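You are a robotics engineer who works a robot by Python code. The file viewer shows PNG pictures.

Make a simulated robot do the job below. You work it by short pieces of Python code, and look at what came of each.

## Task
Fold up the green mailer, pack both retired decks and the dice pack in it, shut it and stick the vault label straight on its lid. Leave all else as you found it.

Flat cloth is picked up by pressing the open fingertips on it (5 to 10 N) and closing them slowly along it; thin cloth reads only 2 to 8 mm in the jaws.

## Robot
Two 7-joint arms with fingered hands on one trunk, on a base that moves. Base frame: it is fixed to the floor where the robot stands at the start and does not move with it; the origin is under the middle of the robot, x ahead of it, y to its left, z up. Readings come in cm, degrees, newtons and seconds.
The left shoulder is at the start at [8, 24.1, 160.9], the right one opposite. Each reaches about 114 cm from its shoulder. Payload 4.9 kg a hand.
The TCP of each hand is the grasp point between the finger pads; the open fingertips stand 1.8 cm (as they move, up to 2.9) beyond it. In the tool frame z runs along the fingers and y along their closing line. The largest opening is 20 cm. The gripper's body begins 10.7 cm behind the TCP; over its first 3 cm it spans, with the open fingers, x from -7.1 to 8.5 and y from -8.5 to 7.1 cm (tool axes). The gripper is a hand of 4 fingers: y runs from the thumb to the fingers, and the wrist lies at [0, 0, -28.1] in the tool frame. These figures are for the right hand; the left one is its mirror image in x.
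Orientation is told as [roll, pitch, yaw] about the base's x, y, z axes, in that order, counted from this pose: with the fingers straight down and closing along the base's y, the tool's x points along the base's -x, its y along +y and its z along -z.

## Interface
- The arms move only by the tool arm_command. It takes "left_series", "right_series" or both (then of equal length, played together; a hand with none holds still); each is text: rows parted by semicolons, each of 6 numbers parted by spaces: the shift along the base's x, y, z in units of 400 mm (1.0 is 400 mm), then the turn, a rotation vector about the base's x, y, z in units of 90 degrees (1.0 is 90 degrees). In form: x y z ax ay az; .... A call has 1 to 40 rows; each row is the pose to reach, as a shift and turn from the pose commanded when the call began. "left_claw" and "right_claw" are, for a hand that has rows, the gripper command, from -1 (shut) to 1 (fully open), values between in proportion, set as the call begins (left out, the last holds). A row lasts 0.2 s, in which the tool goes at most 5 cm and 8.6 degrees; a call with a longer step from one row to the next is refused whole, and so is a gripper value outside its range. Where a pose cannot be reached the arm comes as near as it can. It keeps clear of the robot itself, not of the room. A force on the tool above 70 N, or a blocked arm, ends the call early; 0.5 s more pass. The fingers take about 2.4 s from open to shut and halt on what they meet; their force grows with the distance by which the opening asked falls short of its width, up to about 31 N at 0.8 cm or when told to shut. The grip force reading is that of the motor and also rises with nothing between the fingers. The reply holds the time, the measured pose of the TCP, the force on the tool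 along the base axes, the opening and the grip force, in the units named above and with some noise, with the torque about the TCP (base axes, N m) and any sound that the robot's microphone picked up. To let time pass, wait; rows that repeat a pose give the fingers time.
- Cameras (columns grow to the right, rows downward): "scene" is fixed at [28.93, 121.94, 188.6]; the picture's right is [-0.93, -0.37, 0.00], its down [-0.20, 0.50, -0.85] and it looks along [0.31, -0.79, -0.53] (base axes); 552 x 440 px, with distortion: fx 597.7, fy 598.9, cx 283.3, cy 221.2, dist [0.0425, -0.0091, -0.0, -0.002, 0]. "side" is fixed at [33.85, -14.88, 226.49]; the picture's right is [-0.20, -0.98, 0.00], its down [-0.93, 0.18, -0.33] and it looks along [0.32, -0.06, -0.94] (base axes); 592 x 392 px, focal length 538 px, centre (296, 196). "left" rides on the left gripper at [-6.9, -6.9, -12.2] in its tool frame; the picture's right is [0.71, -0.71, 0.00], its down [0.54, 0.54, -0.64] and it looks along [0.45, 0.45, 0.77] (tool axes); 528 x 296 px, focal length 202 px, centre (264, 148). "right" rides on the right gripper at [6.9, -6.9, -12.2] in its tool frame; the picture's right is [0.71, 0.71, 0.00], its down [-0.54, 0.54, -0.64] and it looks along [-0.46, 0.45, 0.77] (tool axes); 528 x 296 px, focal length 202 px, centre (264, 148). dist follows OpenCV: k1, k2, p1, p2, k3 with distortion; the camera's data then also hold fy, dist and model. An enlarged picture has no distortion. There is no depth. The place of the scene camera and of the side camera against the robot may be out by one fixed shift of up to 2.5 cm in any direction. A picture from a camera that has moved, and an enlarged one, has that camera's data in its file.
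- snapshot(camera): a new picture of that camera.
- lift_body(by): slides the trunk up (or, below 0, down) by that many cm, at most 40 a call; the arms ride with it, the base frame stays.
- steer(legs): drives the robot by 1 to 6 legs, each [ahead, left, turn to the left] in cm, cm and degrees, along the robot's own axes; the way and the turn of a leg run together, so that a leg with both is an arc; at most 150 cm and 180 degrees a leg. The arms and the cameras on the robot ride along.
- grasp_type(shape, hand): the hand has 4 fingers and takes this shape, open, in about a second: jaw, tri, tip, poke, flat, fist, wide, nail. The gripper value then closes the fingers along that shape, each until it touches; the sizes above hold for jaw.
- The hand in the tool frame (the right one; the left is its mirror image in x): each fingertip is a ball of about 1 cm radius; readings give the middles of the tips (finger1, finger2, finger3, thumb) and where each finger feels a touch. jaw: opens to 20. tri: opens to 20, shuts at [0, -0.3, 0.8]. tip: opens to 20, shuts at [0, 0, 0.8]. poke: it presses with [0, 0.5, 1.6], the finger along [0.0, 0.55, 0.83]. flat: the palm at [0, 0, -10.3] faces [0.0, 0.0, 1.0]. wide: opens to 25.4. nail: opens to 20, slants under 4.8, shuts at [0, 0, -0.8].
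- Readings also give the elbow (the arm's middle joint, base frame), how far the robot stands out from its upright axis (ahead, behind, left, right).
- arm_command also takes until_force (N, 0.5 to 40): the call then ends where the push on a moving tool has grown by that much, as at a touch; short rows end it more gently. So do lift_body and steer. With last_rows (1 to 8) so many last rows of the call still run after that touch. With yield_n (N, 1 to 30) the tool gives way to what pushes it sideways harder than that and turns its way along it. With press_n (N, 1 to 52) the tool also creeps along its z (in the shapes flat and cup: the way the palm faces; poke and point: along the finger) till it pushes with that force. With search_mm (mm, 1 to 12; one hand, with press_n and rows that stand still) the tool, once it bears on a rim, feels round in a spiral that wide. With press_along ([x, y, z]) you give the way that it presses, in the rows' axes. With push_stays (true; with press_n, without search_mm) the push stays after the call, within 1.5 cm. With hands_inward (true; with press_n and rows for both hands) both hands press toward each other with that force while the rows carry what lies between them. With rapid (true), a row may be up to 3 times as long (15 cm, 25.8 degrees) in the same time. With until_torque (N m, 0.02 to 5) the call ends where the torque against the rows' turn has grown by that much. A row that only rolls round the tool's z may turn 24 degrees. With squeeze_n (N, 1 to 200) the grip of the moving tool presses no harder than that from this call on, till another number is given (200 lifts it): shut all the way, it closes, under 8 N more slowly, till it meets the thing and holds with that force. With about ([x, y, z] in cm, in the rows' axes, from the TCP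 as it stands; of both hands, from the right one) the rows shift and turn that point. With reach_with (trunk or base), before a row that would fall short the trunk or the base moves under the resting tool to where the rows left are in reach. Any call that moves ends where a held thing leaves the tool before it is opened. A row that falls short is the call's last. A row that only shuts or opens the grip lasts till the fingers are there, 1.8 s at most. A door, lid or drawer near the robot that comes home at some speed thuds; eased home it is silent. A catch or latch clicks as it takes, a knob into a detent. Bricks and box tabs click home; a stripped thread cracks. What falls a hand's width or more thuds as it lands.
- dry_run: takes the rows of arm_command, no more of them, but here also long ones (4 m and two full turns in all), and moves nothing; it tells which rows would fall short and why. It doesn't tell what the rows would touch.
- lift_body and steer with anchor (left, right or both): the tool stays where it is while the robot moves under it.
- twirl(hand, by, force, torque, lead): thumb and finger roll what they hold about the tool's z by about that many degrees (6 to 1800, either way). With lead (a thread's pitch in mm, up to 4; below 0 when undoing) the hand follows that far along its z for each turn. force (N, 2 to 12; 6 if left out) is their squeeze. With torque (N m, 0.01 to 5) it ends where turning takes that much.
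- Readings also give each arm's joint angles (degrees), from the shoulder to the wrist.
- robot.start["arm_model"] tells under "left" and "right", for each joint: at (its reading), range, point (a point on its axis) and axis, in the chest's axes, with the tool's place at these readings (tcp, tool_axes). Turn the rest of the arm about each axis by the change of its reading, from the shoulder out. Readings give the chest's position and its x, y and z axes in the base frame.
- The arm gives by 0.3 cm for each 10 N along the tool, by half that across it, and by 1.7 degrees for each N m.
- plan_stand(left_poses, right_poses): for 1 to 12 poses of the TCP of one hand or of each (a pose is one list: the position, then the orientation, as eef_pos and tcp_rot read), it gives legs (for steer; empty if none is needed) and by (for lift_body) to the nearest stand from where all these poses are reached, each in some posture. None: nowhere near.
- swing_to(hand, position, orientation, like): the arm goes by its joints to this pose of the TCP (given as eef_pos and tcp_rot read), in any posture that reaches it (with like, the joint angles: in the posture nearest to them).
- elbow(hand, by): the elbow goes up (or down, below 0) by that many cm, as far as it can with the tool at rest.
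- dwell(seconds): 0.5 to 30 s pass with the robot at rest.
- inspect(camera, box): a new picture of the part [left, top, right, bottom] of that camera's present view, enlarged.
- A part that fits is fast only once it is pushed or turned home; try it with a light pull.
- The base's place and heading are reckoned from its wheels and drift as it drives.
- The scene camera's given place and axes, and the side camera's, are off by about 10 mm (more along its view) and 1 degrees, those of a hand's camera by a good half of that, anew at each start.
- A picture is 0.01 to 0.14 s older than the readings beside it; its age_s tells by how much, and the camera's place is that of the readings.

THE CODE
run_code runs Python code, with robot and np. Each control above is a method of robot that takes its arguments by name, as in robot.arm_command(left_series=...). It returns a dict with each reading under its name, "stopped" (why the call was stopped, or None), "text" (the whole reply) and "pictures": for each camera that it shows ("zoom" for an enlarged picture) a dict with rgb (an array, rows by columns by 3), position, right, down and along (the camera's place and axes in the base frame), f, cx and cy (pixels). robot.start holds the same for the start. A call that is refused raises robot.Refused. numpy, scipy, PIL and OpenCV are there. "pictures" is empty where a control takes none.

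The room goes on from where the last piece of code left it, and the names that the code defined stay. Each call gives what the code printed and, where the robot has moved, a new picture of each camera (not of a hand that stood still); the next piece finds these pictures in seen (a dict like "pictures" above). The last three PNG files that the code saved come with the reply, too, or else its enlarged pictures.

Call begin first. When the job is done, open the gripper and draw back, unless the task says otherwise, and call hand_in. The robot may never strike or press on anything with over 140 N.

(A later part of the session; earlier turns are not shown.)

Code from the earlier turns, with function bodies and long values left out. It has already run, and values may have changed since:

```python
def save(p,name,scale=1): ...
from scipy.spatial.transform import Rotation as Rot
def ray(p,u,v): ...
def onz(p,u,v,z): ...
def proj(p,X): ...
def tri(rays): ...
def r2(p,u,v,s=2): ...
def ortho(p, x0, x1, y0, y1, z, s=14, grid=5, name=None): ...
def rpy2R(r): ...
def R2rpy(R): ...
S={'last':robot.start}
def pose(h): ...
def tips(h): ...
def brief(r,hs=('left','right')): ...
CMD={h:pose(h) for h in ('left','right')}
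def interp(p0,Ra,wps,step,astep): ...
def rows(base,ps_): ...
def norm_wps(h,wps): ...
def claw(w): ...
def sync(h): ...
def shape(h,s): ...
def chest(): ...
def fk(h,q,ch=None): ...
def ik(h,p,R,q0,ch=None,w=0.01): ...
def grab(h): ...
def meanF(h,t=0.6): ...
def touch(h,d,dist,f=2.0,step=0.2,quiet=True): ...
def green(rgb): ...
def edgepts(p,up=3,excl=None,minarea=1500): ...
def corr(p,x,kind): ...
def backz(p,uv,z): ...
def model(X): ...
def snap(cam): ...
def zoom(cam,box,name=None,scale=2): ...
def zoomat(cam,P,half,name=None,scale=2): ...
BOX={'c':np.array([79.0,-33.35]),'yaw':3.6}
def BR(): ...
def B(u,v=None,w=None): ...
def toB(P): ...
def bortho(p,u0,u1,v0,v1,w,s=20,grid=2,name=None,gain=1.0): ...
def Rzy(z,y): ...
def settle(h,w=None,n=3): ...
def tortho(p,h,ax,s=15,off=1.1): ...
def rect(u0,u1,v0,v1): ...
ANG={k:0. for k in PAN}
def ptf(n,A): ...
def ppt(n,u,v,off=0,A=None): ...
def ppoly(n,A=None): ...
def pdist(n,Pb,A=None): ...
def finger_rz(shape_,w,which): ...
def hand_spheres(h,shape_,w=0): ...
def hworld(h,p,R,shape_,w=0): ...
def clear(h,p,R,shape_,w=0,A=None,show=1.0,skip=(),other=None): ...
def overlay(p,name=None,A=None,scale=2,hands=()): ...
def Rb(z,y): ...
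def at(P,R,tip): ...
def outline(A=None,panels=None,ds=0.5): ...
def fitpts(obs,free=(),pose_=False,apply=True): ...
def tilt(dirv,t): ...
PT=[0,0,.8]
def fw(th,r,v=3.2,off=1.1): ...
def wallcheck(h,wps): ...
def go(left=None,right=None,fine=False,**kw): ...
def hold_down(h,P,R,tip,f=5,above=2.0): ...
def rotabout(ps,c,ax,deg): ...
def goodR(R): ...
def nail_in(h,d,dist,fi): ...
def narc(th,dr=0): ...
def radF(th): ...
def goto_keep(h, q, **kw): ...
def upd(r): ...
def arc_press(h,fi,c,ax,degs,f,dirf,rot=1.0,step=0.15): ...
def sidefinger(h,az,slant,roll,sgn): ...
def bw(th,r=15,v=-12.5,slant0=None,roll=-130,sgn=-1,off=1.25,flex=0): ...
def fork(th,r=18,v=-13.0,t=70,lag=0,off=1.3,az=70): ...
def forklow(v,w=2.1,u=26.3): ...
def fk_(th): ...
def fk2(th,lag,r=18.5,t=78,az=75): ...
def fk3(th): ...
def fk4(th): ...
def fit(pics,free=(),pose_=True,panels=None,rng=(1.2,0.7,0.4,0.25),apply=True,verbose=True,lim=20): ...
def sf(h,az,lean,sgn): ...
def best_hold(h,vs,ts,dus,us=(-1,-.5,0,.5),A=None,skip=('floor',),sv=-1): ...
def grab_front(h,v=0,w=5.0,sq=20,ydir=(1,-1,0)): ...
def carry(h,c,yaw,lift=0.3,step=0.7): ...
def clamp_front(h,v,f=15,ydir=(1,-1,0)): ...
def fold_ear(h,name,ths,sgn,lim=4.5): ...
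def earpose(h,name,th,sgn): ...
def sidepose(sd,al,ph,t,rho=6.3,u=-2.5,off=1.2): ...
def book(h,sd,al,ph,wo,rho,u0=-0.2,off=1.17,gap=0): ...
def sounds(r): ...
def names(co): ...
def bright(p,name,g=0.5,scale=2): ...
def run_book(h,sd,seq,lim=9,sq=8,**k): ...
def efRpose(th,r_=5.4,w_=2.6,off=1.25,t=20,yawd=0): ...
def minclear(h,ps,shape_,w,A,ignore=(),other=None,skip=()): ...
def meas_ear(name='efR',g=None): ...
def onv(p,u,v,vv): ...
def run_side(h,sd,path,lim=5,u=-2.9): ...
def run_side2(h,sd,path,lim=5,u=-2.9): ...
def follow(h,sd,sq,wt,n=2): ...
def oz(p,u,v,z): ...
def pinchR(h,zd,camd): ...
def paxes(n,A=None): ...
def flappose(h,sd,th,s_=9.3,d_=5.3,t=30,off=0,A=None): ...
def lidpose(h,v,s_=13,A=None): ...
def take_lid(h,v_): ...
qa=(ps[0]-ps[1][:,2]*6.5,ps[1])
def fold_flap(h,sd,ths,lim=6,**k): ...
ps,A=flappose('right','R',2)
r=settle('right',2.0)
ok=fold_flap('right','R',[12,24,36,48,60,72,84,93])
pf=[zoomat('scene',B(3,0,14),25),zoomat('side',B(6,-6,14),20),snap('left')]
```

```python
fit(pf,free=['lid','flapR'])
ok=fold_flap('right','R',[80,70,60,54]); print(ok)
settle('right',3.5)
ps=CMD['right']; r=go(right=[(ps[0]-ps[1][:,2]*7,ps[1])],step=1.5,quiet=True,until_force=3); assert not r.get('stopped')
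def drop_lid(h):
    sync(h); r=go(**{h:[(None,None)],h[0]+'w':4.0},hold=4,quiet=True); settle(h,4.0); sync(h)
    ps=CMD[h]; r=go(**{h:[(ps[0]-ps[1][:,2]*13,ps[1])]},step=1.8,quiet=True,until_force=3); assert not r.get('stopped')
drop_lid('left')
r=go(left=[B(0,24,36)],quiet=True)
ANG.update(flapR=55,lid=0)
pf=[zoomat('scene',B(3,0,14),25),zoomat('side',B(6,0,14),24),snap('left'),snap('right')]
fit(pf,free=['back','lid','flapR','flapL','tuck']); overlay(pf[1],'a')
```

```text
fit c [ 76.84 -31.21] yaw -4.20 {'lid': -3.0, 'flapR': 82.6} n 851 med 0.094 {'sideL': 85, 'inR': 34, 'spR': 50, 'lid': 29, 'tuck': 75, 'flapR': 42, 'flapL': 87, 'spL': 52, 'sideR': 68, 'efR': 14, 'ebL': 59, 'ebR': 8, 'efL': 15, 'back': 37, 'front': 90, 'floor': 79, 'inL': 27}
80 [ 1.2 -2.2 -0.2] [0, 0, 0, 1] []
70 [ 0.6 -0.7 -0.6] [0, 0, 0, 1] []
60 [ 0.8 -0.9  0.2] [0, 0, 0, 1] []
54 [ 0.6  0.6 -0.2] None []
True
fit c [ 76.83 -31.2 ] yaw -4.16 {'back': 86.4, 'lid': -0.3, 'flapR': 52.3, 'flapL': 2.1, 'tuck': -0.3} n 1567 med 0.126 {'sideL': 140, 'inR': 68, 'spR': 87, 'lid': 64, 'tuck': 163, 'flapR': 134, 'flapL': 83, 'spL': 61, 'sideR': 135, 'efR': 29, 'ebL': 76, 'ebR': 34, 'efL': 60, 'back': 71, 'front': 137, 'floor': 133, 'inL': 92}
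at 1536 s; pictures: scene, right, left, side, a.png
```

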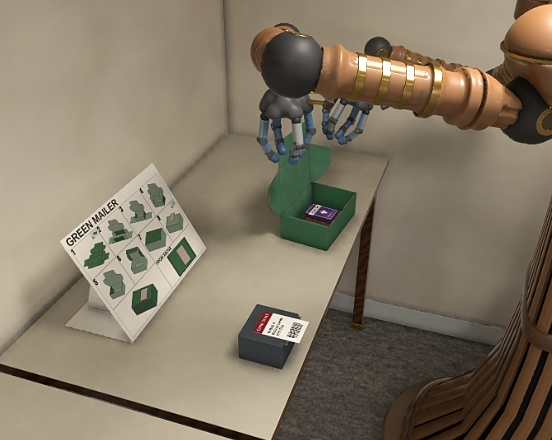

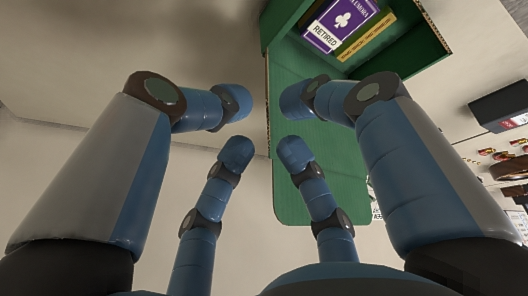

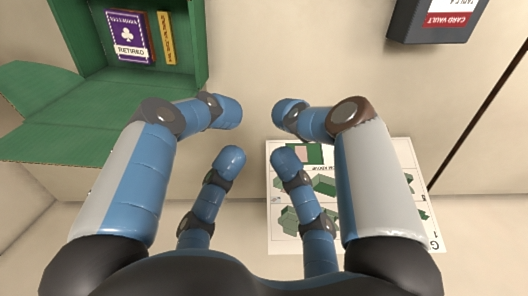

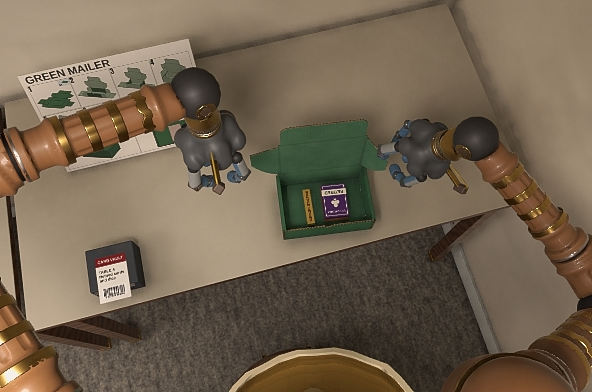

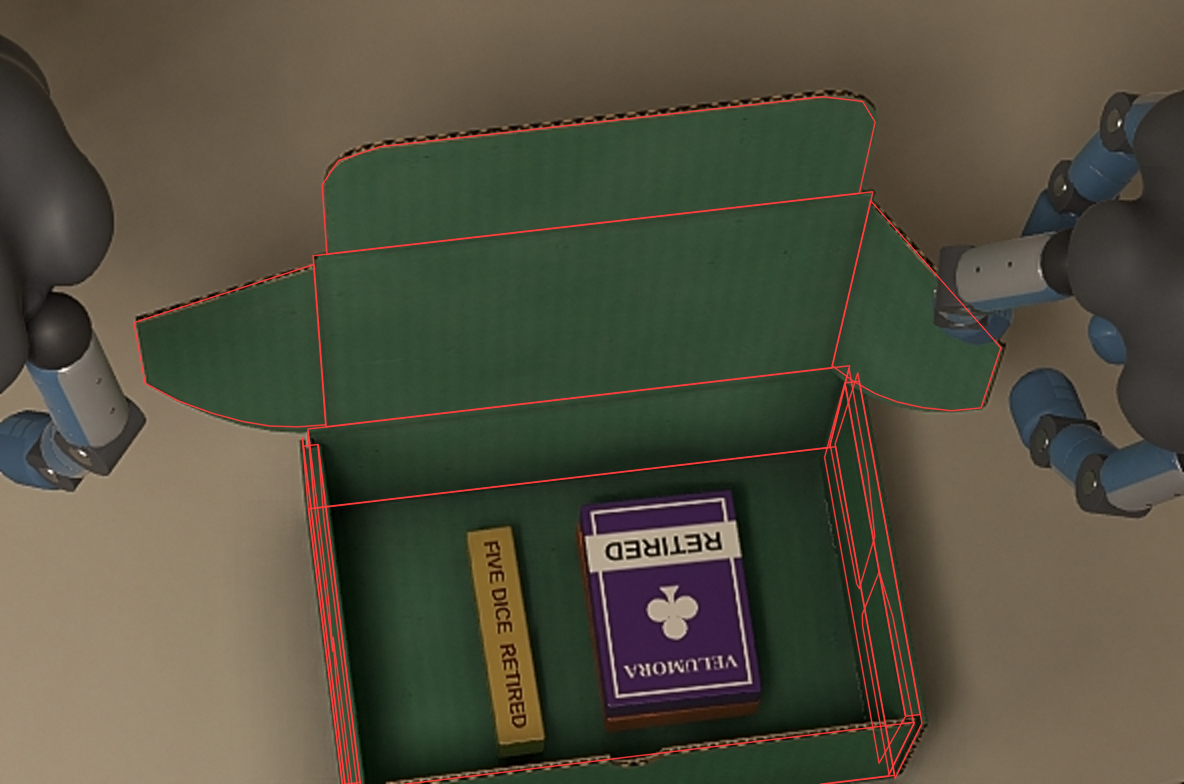

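```python
def take_lid(h,v_,f=10):
    top=lidpose(h,v_,s_=25.5); LP=lidpose(h,v_)
    p_=toB(CMD[h][0])
    r=go(**{h:[B(p_[0],p_[1],36),top],h[0]+'w':4.0},quiet=True,fine=True,step=3); settle(h,4.0)
    r=go(**{h:[LP]},step=1.2,until_force=3,quiet=True,fine=True); assert not r.get('stopped')
    r=go(**{h:[(None,None)],h[0]+'w':0},squeeze_n=28,hold=4,quiet=True); r=settle(h,0)
    print('lid held',r[h+'_gripper_width'],r[h+'_finger_force'],r[h+'_ft_force'])
    r=go(**{h:[(None,None)]},hold=5,press_n=f,press_along=[0,0,-1],push_stays=True,quiet=True); print(r[h+'_ft_force'],sounds(r))
ps,A=flappose('left','L',2); qa=(ps[0]-ps[1][:,2]*6.5,ps[1])
r=go(left=[(qa[0]+[0,3,4],qa[1]),qa],lw=3.5,quiet=True,fine=True); settle('left',3.5); print(S['last']['left_elbow'],S['last']['left_joint angles'])
take_lid('right',-4.5)
pf=[zoomat('scene',B(3,0,14),25),zoomat('side',B(6,8,14),22),snap('left')]
fit(pf,free=['back','lid','flapL']); overlay(pf[2],'b',hands=['left'])
ps,A=flappose('left','L',2)
r=go(left=[ps],step=1.0,until_force=3,quiet=True,fine=True); assert not r.get('stopped')
r=settle('left',2.0); print(r['left_gripper_width'],r.get('left_touch'))
ok=fold_flap('left','L',[12,24,36,48,60,72,84,93]); print(ok)
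ANG['flapL']=85
pf=[zoomat('scene',B(3,0,14),25),zoomat('side',B(6,3,14),22),snap('right')]
fit(pf,free=['lid','flapL']); overlay(pf[1],'a',hands=['left'])
```

```text
[61.41, 32.46, 136.53] [36.1, 76.7, -94.1, 89.0, 99.0, -65.2, -87.9]
lid held 0.85 28.4 [-0.5, -0.1, 0.7]
[0.8, -0.3, 9.1] []
fit c [ 76.93 -31.19] yaw -3.54 {'back': 87.1, 'lid': -1.5, 'flapL': 3.1} n 1420 med 0.161 {'sideL': 161, 'inR': 51, 'spR': 48, 'lid': 54, 'tuck': 64, 'flapR': 61, 'flapL': 91, 'spL': 65, 'sideR': 103, 'efR': 26, 'ebL': 81, 'ebR': 31, 'efL': 63, 'back': 97, 'front': 173, 'floor': 174, 'inL': 77}
L [ 86.61 -15.16 102.06] [ 24.9  17.1 138.8] F [0.2, -0.1, -0.2] w 1.89 gf 0.1 el [ 61.  30. 133.]
    left_mean force: [0.47, -0.18, 0.18] | right_mean force: [0.58, -1.56, 10.96] | right_still pressing with: 10 | right_touch: [[0.57, 0.28, 0.57], [0.15, 0.58, 0.65], [-0.63, -0.06, 0.64], [-0.26, -0.69, 0.55]] | left joints allow a turn about the tool's z of: [80.0, -290.0] | stopped in row 4 (left hand): the held thing left the tool; the commanded pose is now the measured one
   STOPPED: stopped in row 4 (left hand): the held thing left the tool; the commanded pose is now the measured one
1.89 None
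12 [ 1.6  0.3 -0.3] [0, 0, 0, 1] []
24 [ 1.1 -0.3 -0.4] [0, 0, 0, 1] []
36 [ 1.1  2.1 -0.1] [0, 0, 0, 1] []
48 [0.4 1.3 0.2] [0, 0, 0, 1] []
60 [ 0.3  1.8 -0.9] [0, 0, 0, 1] []
72 [-0.6  1.   0.4] [0, 0, 0, 1] []
84 [-0.   1.7 -0.3] [0, 0, 0, 1] []
93 [-0.7  1.7  0.2] [0, 0, 0, 1] []
True
fit c [ 76.71 -31.4 ] yaw -2.55 {'lid': -2.3, 'flapL': 91.6} n 758 med 0.092 {'sideL': 63, 'inR': 11, 'spR': 44, 'lid': 28, 'tuck': 76, 'flapR': 78, 'flapL': 29, 'spL': 35, 'sideR': 68, 'efR': 28, 'ebL': 23, 'ebR': 1, 'efL': 30, 'back': 19, 'front': 123, 'floor': 84, 'inL': 18}
at 1576 s; pictures: scene, right, left, side, b.png, a.png
```

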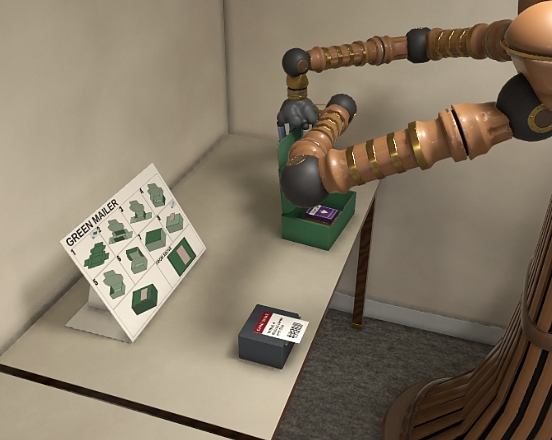

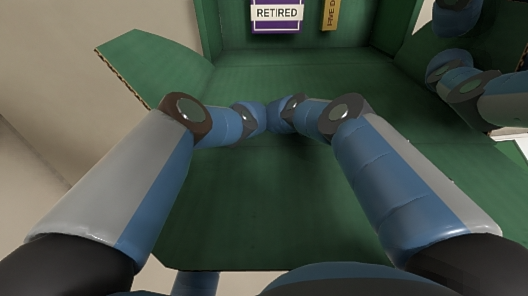

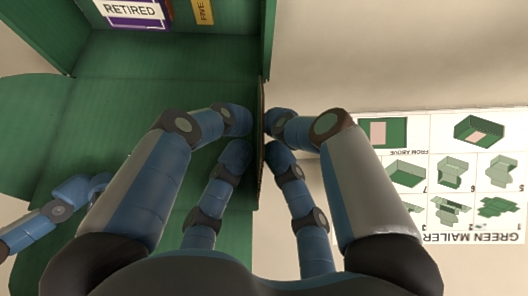

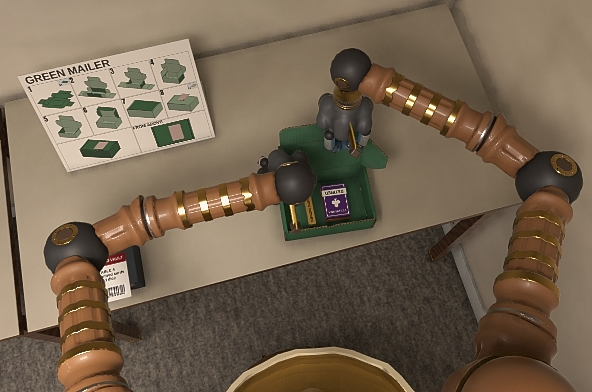

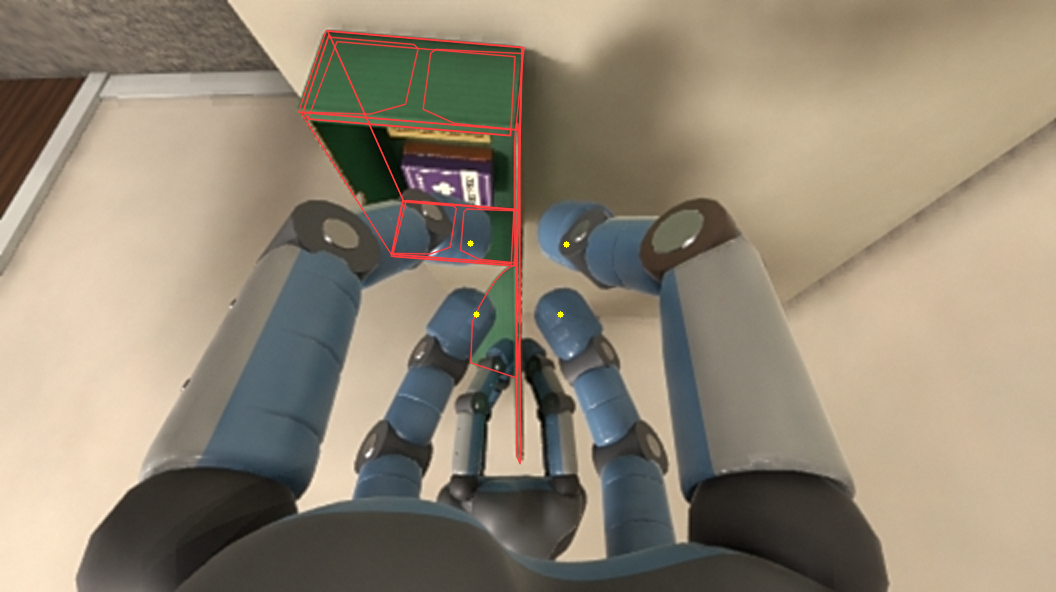

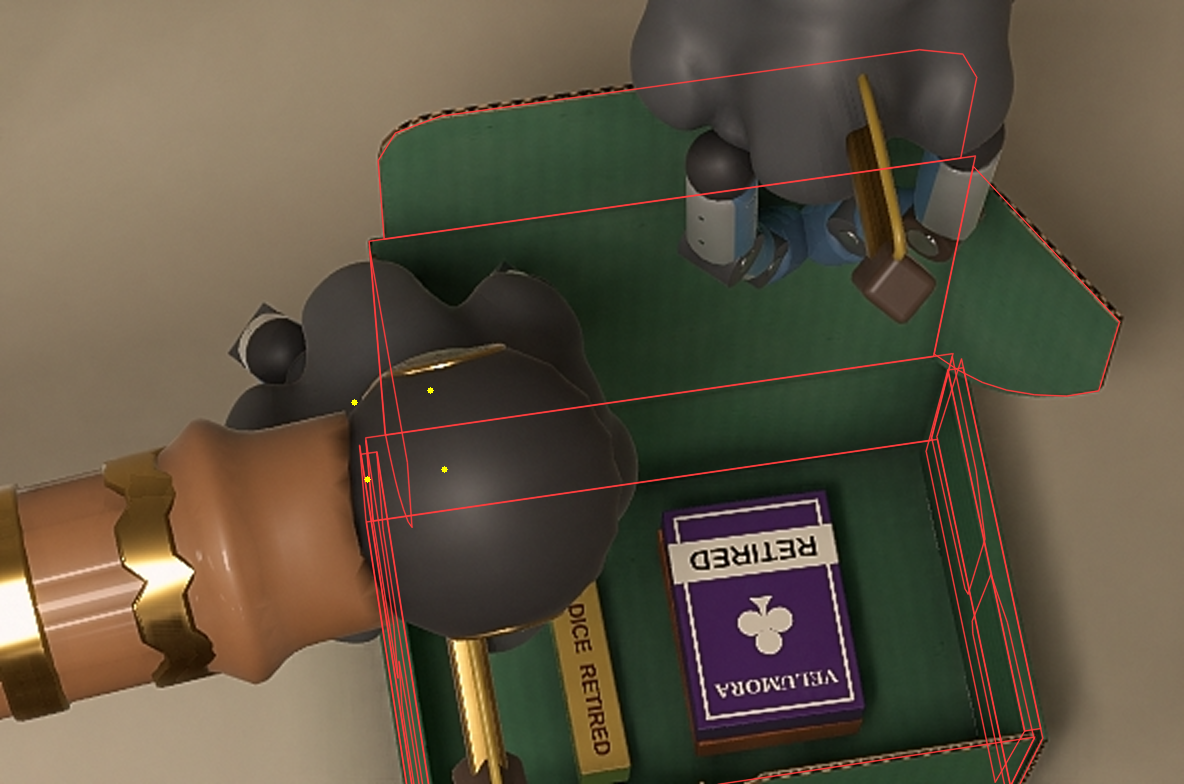

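```python
ok=fold_flap('left','L',[82,72,64,59]); print(ok)
settle('left',3.5)
ps=CMD['left']; r=go(left=[(ps[0]-ps[1][:,2]*7,ps[1])],step=1.5,quiet=True,until_force=3); assert not r.get('stopped')
r=go(left=[(B(-6,27,27),tilt([1,-1,0],0))],quiet=True)
ANG['flapL']=60
pf=[zoomat('scene',B(3,0,14),25),zoomat('side',B(6,3,14),22),snap('right'),snap('left')]
fit(pf,free=['back','lid','flapL','flapR','tuck']); overlay(pf[1],'a',hands=['left'])
def tuckpose(h,ta,v_=0,rho=3.5,lag=0,dz=0):
    A={'tuck':ta}; M=paxes('tuck',{'tuck':ta-lag})
    return at(B(ppt('tuck',30.95+rho,v_,0,A))+[0,0,dz],pinchR(h,-M[:,0],M[:,2]),PT),A
q=S['last']['right_joint angles']
for ta in (0,20,40,60,80,95):
    ps,A=tuckpose('right',ta,lag=max(0,ta-80)); q,e,el=ik('right',*ps,q)
    print(ta,round(e,2),q.round(0),el.round(0),[c for c in clear('right',*ps,'jaw',0.8,A,show=1) if not(c[1]=='tuck' and 'tip' in c[2])])
```

```text
82 [0.2 1.3 0.3] [0, 0, 0, 1] []
72 [0.5 0.4 0.6] [0, 0, 0, 1] []
64 [-0.2 -0.5  0.4] None []
59 [ 0.2  0.6 -0.2] [0, 0, 0, 1] []
True
fit c [ 76.72 -31.41] yaw -2.32 {'back': 86.6, 'lid': -0.1, 'flapL': 57.1, 'flapR': 53.6, 'tuck': -4.4} n 1251 med 0.119 {'sideL': 115, 'inR': 41, 'spR': 69, 'lid': 16, 'tuck': 50, 'flapR': 94, 'flapL': 62, 'spL': 53, 'sideR': 108, 'efR': 48, 'ebL': 49, 'ebR': 7, 'efL': 54, 'back': 32, 'front': 232, 'floor': 168, 'inL': 53}
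0 0.0 [ 40.  77. -87.  94.  81. -96.  11.] [ 60. -62. 138.] []
20 0.01 [ 48.  75. -91. 114.  61. -89.  21.] [ 55. -67. 136.] []
40 0.01 [  55.   70. -100.  127.   33.  -85.   31.] [ 51. -69. 132.] []
60 0.02 [  60.   66. -114.  133.    0.  -82.   39.] [ 47. -70. 127.] []
80 0.02 [  62.   62. -129.  128.  -34.  -81.   52.] [ 44. -70. 124.] []
95 0.0 [  62.   62. -130.  127.  -35.  -80.   52.] [ 44. -70. 124.] []
at 1588 s; pictures: scene, left, side, a.png
```

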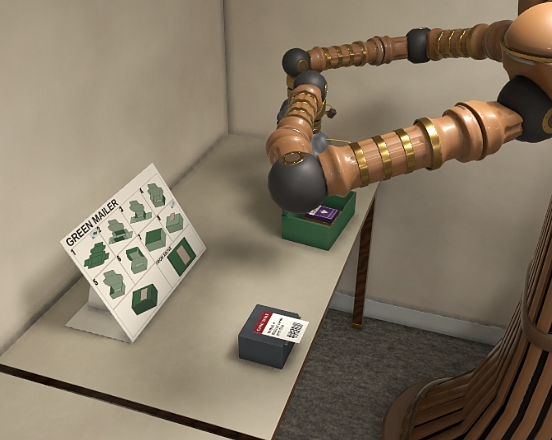

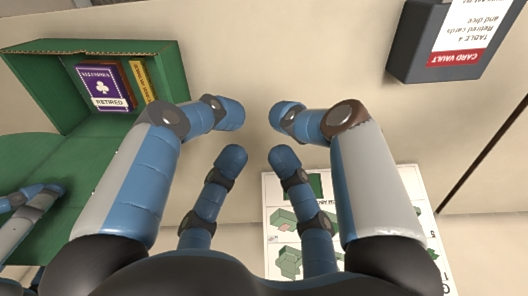

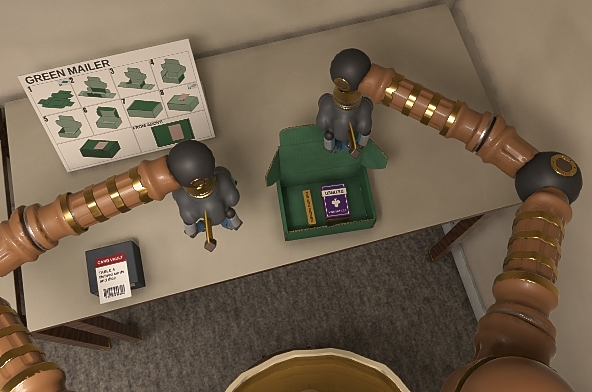

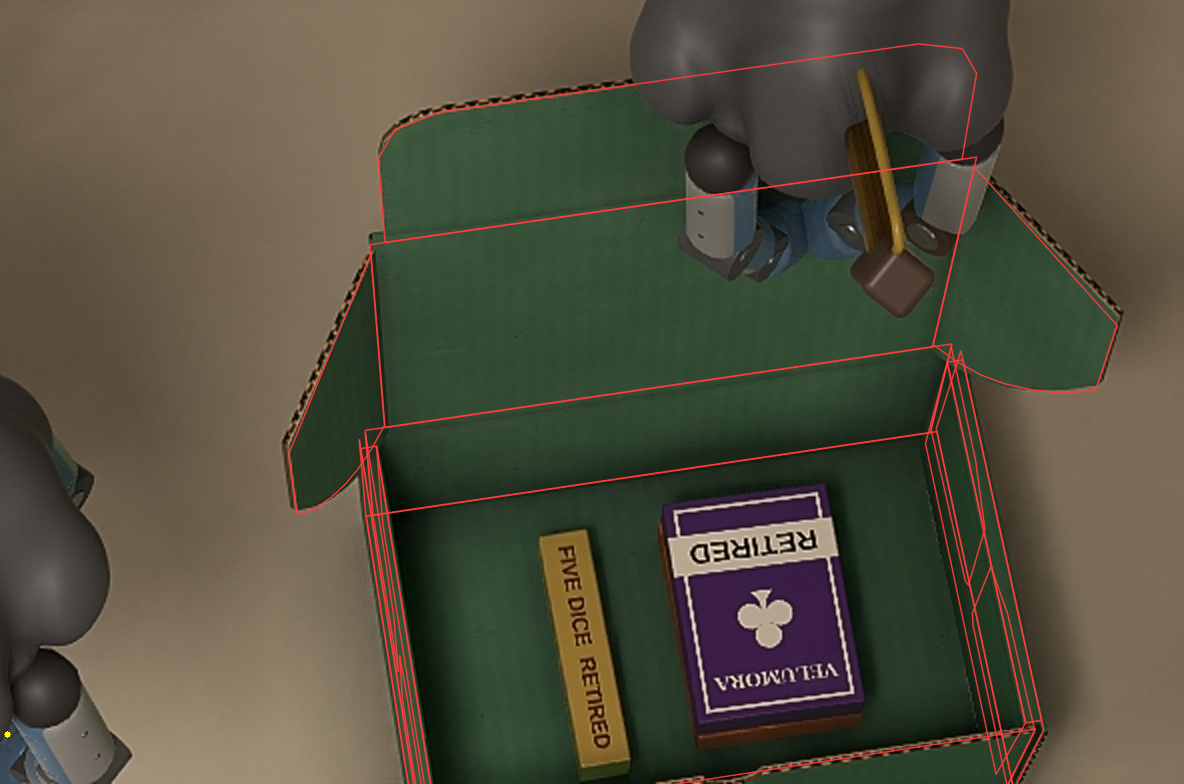

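```python
sync('right'); r=go(right=[(None,None)],rw=3.5,hold=4,quiet=True); settle('right',3.5); sync('right')
ANG['tuck']=0
pf=[zoomat('scene',B(3,0,14),25),zoomat('side',B(6,3,14),22),snap('left')]
fit(pf,free=['back','lid'])
ps,A=tuckpose('right',0,rho=3.6)
r=go(right=[ps],step=0.8,until_force=3,quiet=True,fine=True); assert not r.get('stopped')
r=go(right=[(None,None)],rw=0,squeeze_n=28,hold=4,quiet=True); r=settle('right',0); print(r['right_ft_force'],r['right_gripper_width'])
for ta,lag in [(0,-8),(8,-14),(16,-14),(25,-12),(35,-10)]:
    ps,A=tuckpose('right',ta,rho=3.6,lag=lag,dz=-0.1)
    r=go(right=[ps],step=0.4,astep=2.5,until_force=12,quiet=True,hold=1); print(ta,(BR().T@r['right_ft_force']).round(1),r['right_torque'],sounds(r))
    if r.get('stopped'): break
ANG['tuck']=ta
pf=[zoomat('scene',B(6,0,18),18),zoomat('side',B(6,3,14),22),snap('left')]
fit(pf,free=['lid','tuck'],apply=False); overlay(pf[1],'a'); overlay(pf[2],'b')
```

```text
fit c [ 76.72 -31.42] yaw -2.31 {'back': 86.0, 'lid': 0.2} n 1141 med 0.112 {'sideL': 109, 'inR': 43, 'spR': 57, 'lid': 20, 'tuck': 41, 'flapR': 46, 'flapL': 40, 'spL': 45, 'sideR': 98, 'efR': 50, 'ebL': 44, 'ebR': 8, 'efL': 55, 'back': 32, 'front': 233, 'floor': 169, 'inL': 51}
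[-0.3, -0.4, -0.3] 0.72
0 [-0.5 -0.   0.6] [0.03, 0.07, -0.02] []
8 [-0.4 -0.5  0.6] [0.02, 0.16, 0.0] []
16 [-0.8 -0.5 -0.2] [-0.02, 0.24, 0.02] []
25 [-0.6 -0.6  0.5] [-0.04, 0.31, 0.0] []
35 [-0.5 -0.9  0. ] [-0.03, 0.35, 0.04] []
fit c [ 75.24 -31.04] yaw -3.61 {'lid': -7.2, 'tuck': 43.0} n 433 med 0.165 {'sideL': 50, 'spR': 22, 'lid': 38, 'tuck': 62, 'flapR': 23, 'flapL': 16, 'sideR': 25, 'spL': 27, 'inL': 21, 'ebR': 7, 'ebL': 37, 'efL': 15, 'back': 19, 'efR': 17, 'floor': 37, 'inR': 17}
at 1607 s; pictures: scene, right, side, a.png, b.png
```

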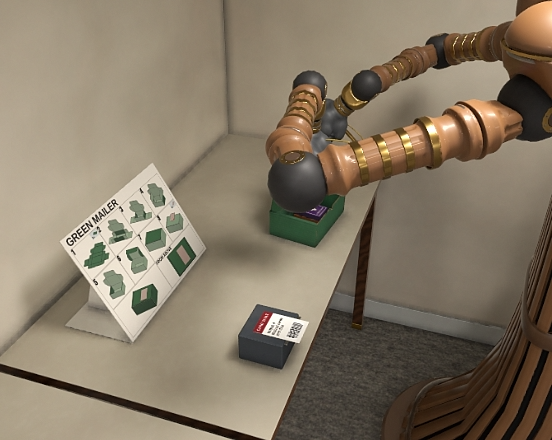

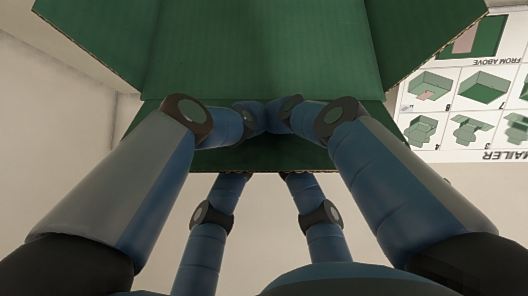

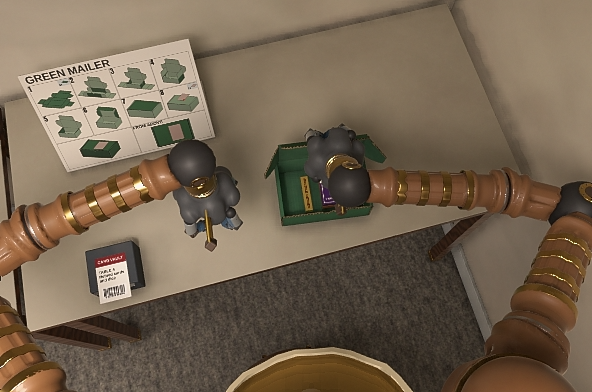

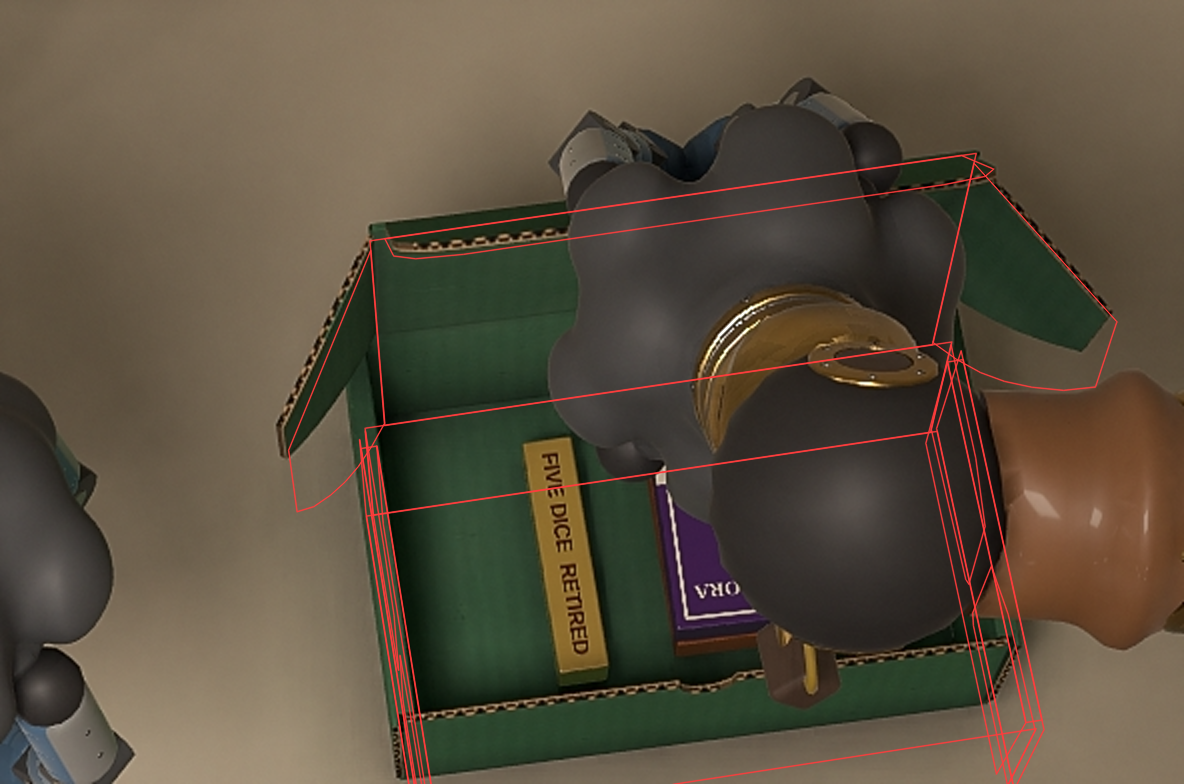

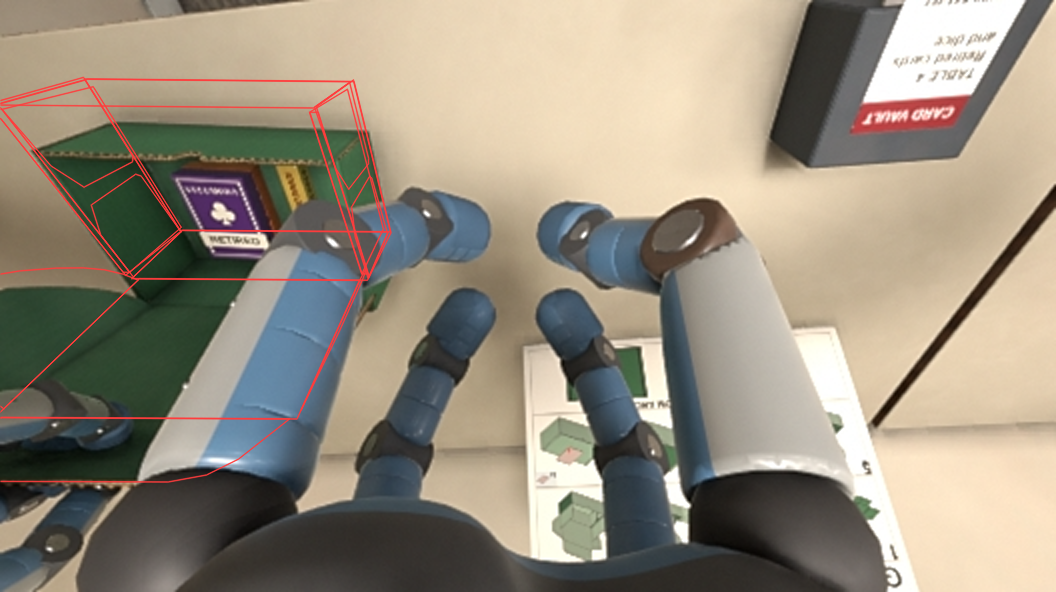

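```python
BOX['c']=np.array([80.6,-31.3]); ANG.update(lid=15,tuck=28)
pf.append(snap('right'))
fit(pf,free=['back','lid','tuck','flapL','flapR'],rng=(1.5,1.0,0.6,0.3)); overlay(pf[1],'a'); overlay(pf[2],'b')
print(toB(tips('right')).mean(0),ppt('tuck',30.95+3.6,0),R2rpy(pose('right')[1]),BR().T@pose('right')[1][:,2])
```

```text
fit c [ 80.58 -31.43] yaw -3.64 {'back': 86.5, 'lid': 13.2, 'tuck': 21.1, 'flapL': 57.5, 'flapR': 50.8} n 1108 med 0.137 {'sideL': 74, 'spR': 30, 'lid': 62, 'tuck': 85, 'flapR': 78, 'flapL': 63, 'sideR': 71, 'spL': 30, 'inL': 38, 'efR': 46, 'ebL': 29, 'efL': 48, 'back': 23, 'front': 253, 'floor': 146, 'inR': 32}
[ 3.65  0.02 26.57] [ 3.82  0.   26.26] [ 31.8 -27.8 -55.5] [ 0.66  0.01 -0.75]
at 1607 s; pictures: a.png, b.png
```

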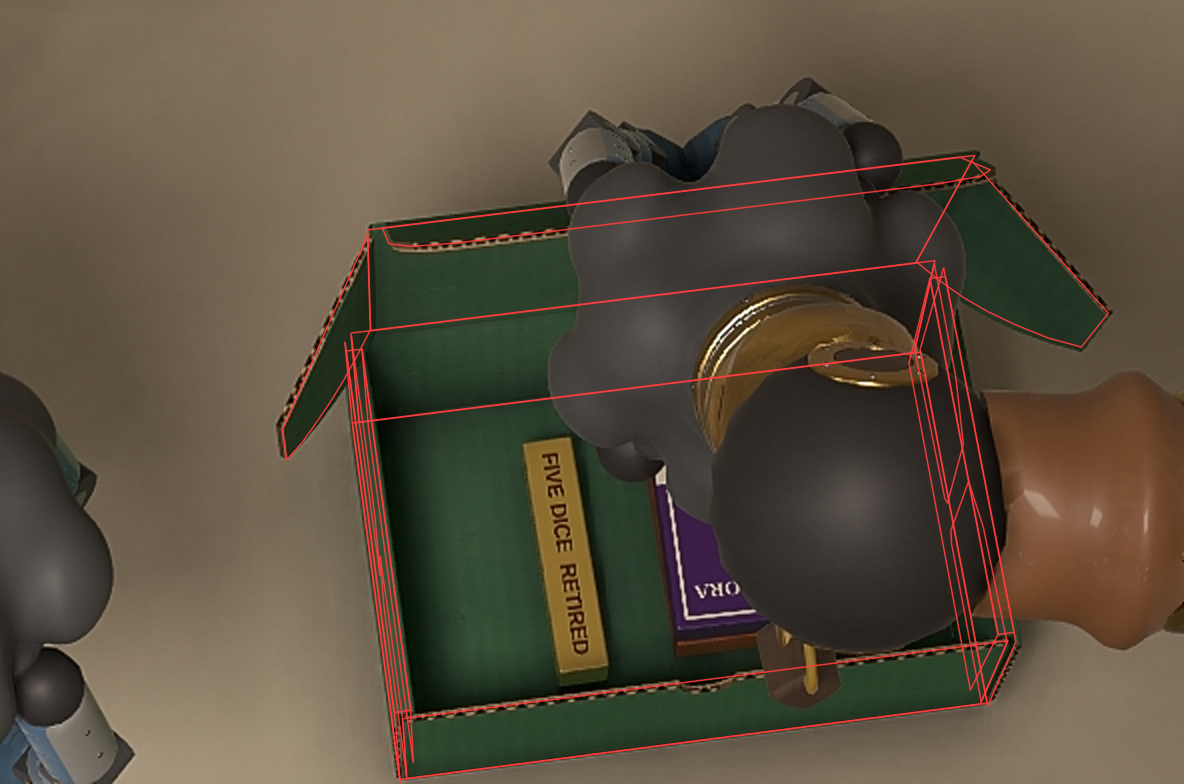

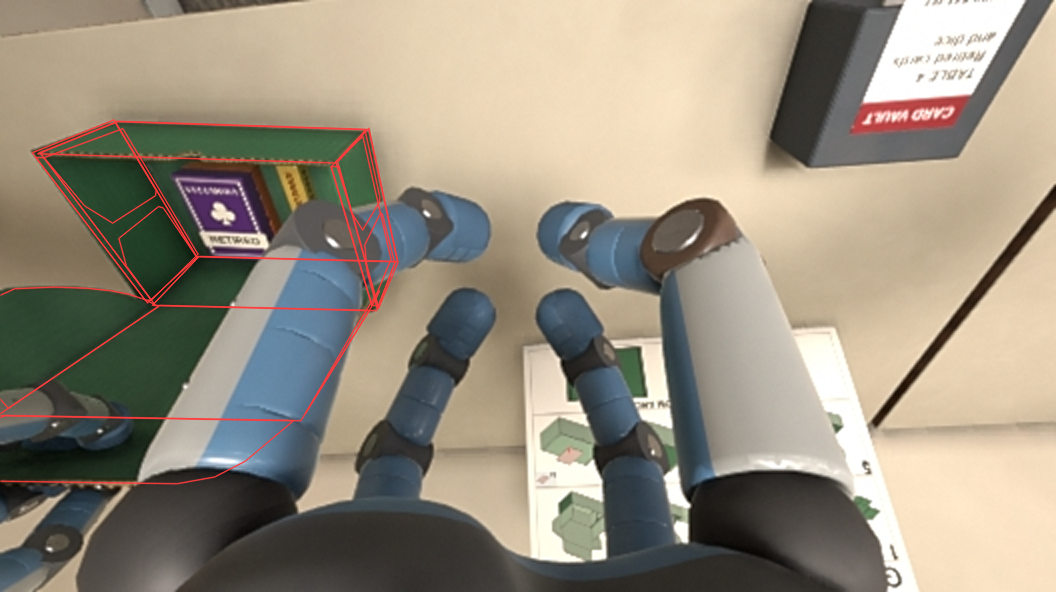

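```python
def tuckpose(h,ta,v_=0,rho=3.5,lag=0,dz=0,lid=None):
    A={'tuck':ta}; 
    if lid is not None: A['lid']=lid
    M=paxes('tuck',{**A,'tuck':ta-lag})
    return at(B(ppt('tuck',30.95+rho,v_,0,A))+[0,0,dz],pinchR(h,-M[:,0],M[:,2]),PT),A
prev=tuckpose('right',23,rho=3.85,lag=-9,lid=13)[0]
print(prev[0]-CMD['right'][0],np.degrees(Rot.from_matrix(prev[1]@CMD['right'][1].T).as_rotvec()))
def step_tuck(ta,lid,lag,f=8):
    global prev
    ps,A=tuckpose('right',ta,rho=3.85,lag=lag,lid=lid)
    tg=(np.r_[ps[0][:2],CMD['right'][0][2]+ps[0][2]-prev[0][2]],ps[1]); prev=ps
    r=go(right=[tg],step=0.35,astep=2,quiet=True,hold=2,press_n=f,press_along=[0,0,-1]); print(ta,lid,(BR().T@r['right_ft_force']).round(1),r['right_torque'],'dz %.2f'%(pose('right')[0][2]-ps[0][2]),sounds(r))
    return r
for ta,lid,lag in [(32,6,-7),(42,0,-5),(52,-2,-3)]:
    r=step_tuck(ta,lid,lag)
    if r.get('stopped'): break
ANG.update(tuck=ta,lid=lid)
pf=[zoomat('side',B(6,3,14),22),snap('left'),snap('right')]
fit(pf,free=['lid','tuck'],apply=False); overlay(pf[0],'a'); overlay(pf[1],'b')
```

```text
[-0.   -0.05  0.  ] [-0.01 -0.29 -1.2 ]
32 6 [-2.3 -1.2  7.5] [-0.03, 0.15, 0.11] dz -0.43 []
42 0 [-1.4  0.5  7.2] [-0.03, 0.16, 0.15] dz -0.28 []
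52 -2 [-1.5  2.6  6.8] [-0.02, 0.08, 0.01] dz -0.15 []
fit c [ 81.01 -31.41] yaw -4.92 {'lid': -0.9, 'tuck': 48.5} n 1001 med 0.169 {'sideL': 69, 'spR': 47, 'lid': 58, 'tuck': 93, 'flapR': 83, 'flapL': 79, 'spL': 36, 'sideR': 83, 'inL': 35, 'efR': 20, 'ebL': 35, 'ebR': 31, 'efL': 41, 'back': 25, 'front': 129, 'floor': 84, 'inR': 53}
at 1612 s; pictures: scene, right, side, a.png, b.png
```

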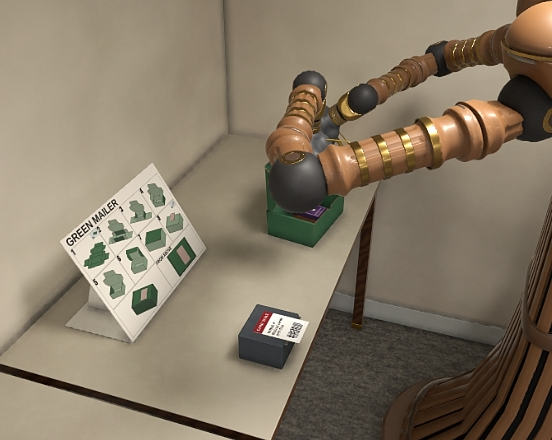

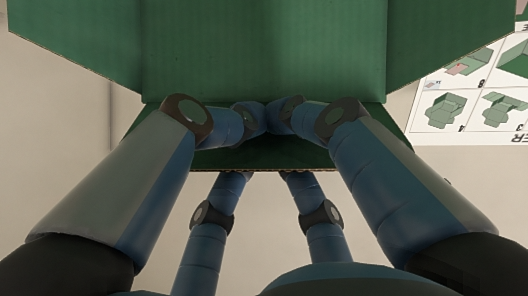

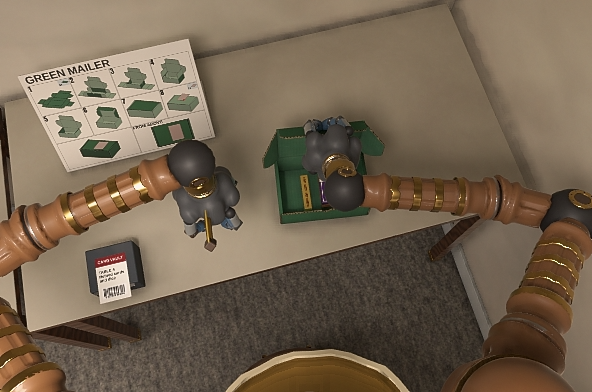

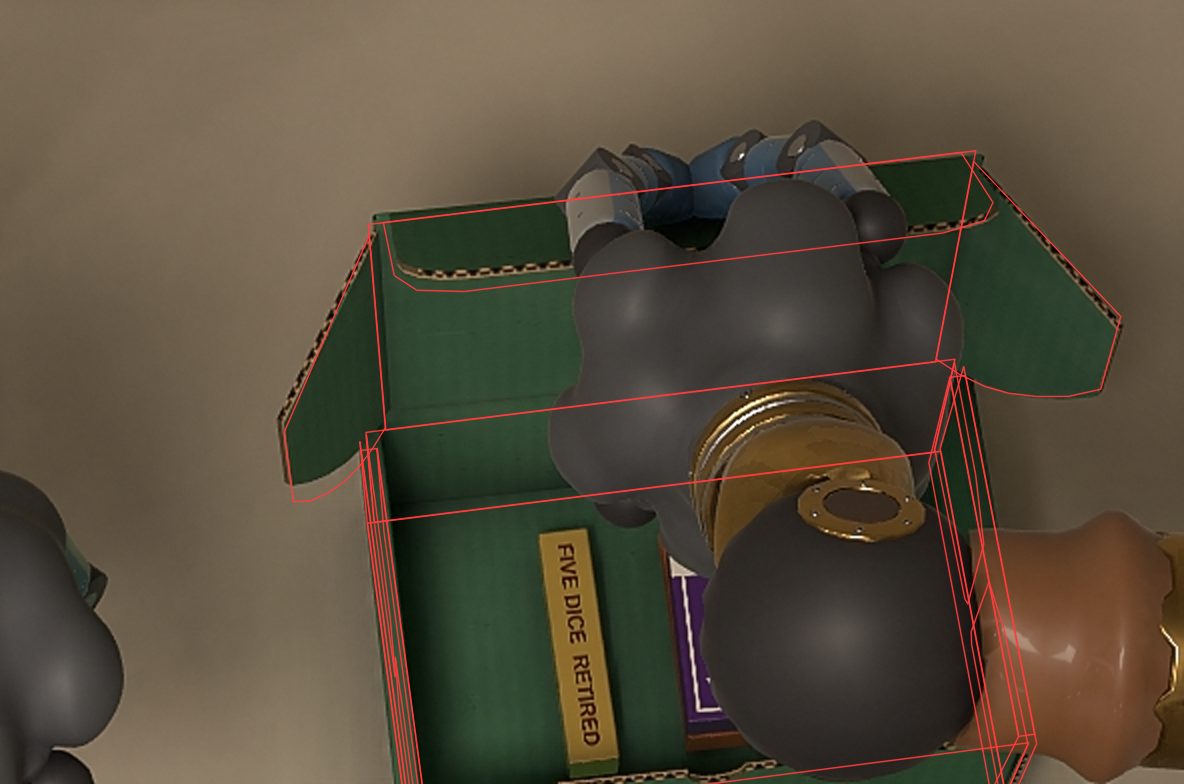

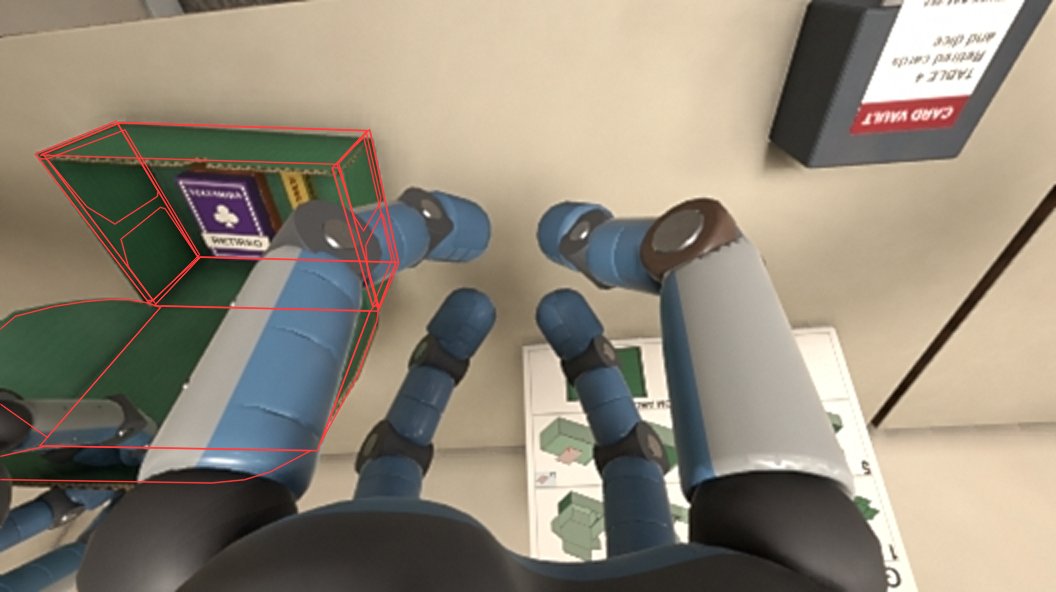

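```python
BOX['c']=np.array([80.95,-31.41]); BOX['yaw']=-4.5
prev=tuckpose('right',52,rho=3.85,lag=-3,lid=-2)[0]
for ta,lid,lag in [(63,-2,-2),(75,-2,0),(87,-2,3),(98,-2,6)]:
    r=step_tuck(ta,lid,lag,f=7)
    if r.get('stopped'): break
ANG.update(tuck=ta,lid=lid); print(r['right_elbow'],r['right_joint angles'])
pf=[zoomat('side',B(6,3,14),22),snap('left'),snap('right')]
fit(pf,free=['lid','tuck'],apply=False); overlay(pf[0],'a'); overlay(pf[1],'b')
```

```text
63 -2 [-1.   0.7  4.8] [-0.06, 0.11, -0.03] dz -0.09 []
75 -2 [-1.6 -0.3  4.4] [-0.09, 0.05, -0.06] dz 0.20 []
87 -2 [-1.2 -1.2  4.4] [-0.09, 0.04, -0.06] dz 0.27 []
98 -2 [-0.9 -0.7  4. ] [-0.06, 0.01, -0.03] dz 0.40 []
[45.03, -67.07, 121.23] [58.9, 57.6, -128.3, 117.9, -46.4, -80.0, 56.8]
fit c [ 81.48 -31.37] yaw -5.42 {'lid': 0.5, 'tuck': 86.6} n 946 med 0.125 {'sideL': 70, 'spR': 31, 'lid': 84, 'tuck': 116, 'flapR': 57, 'flapL': 75, 'spL': 34, 'sideR': 54, 'inL': 34, 'efR': 25, 'ebL': 37, 'ebR': 8, 'efL': 41, 'back': 52, 'front': 121, 'floor': 89, 'inR': 18}
at 1620 s; pictures: scene, right, side, a.png, b.png
```

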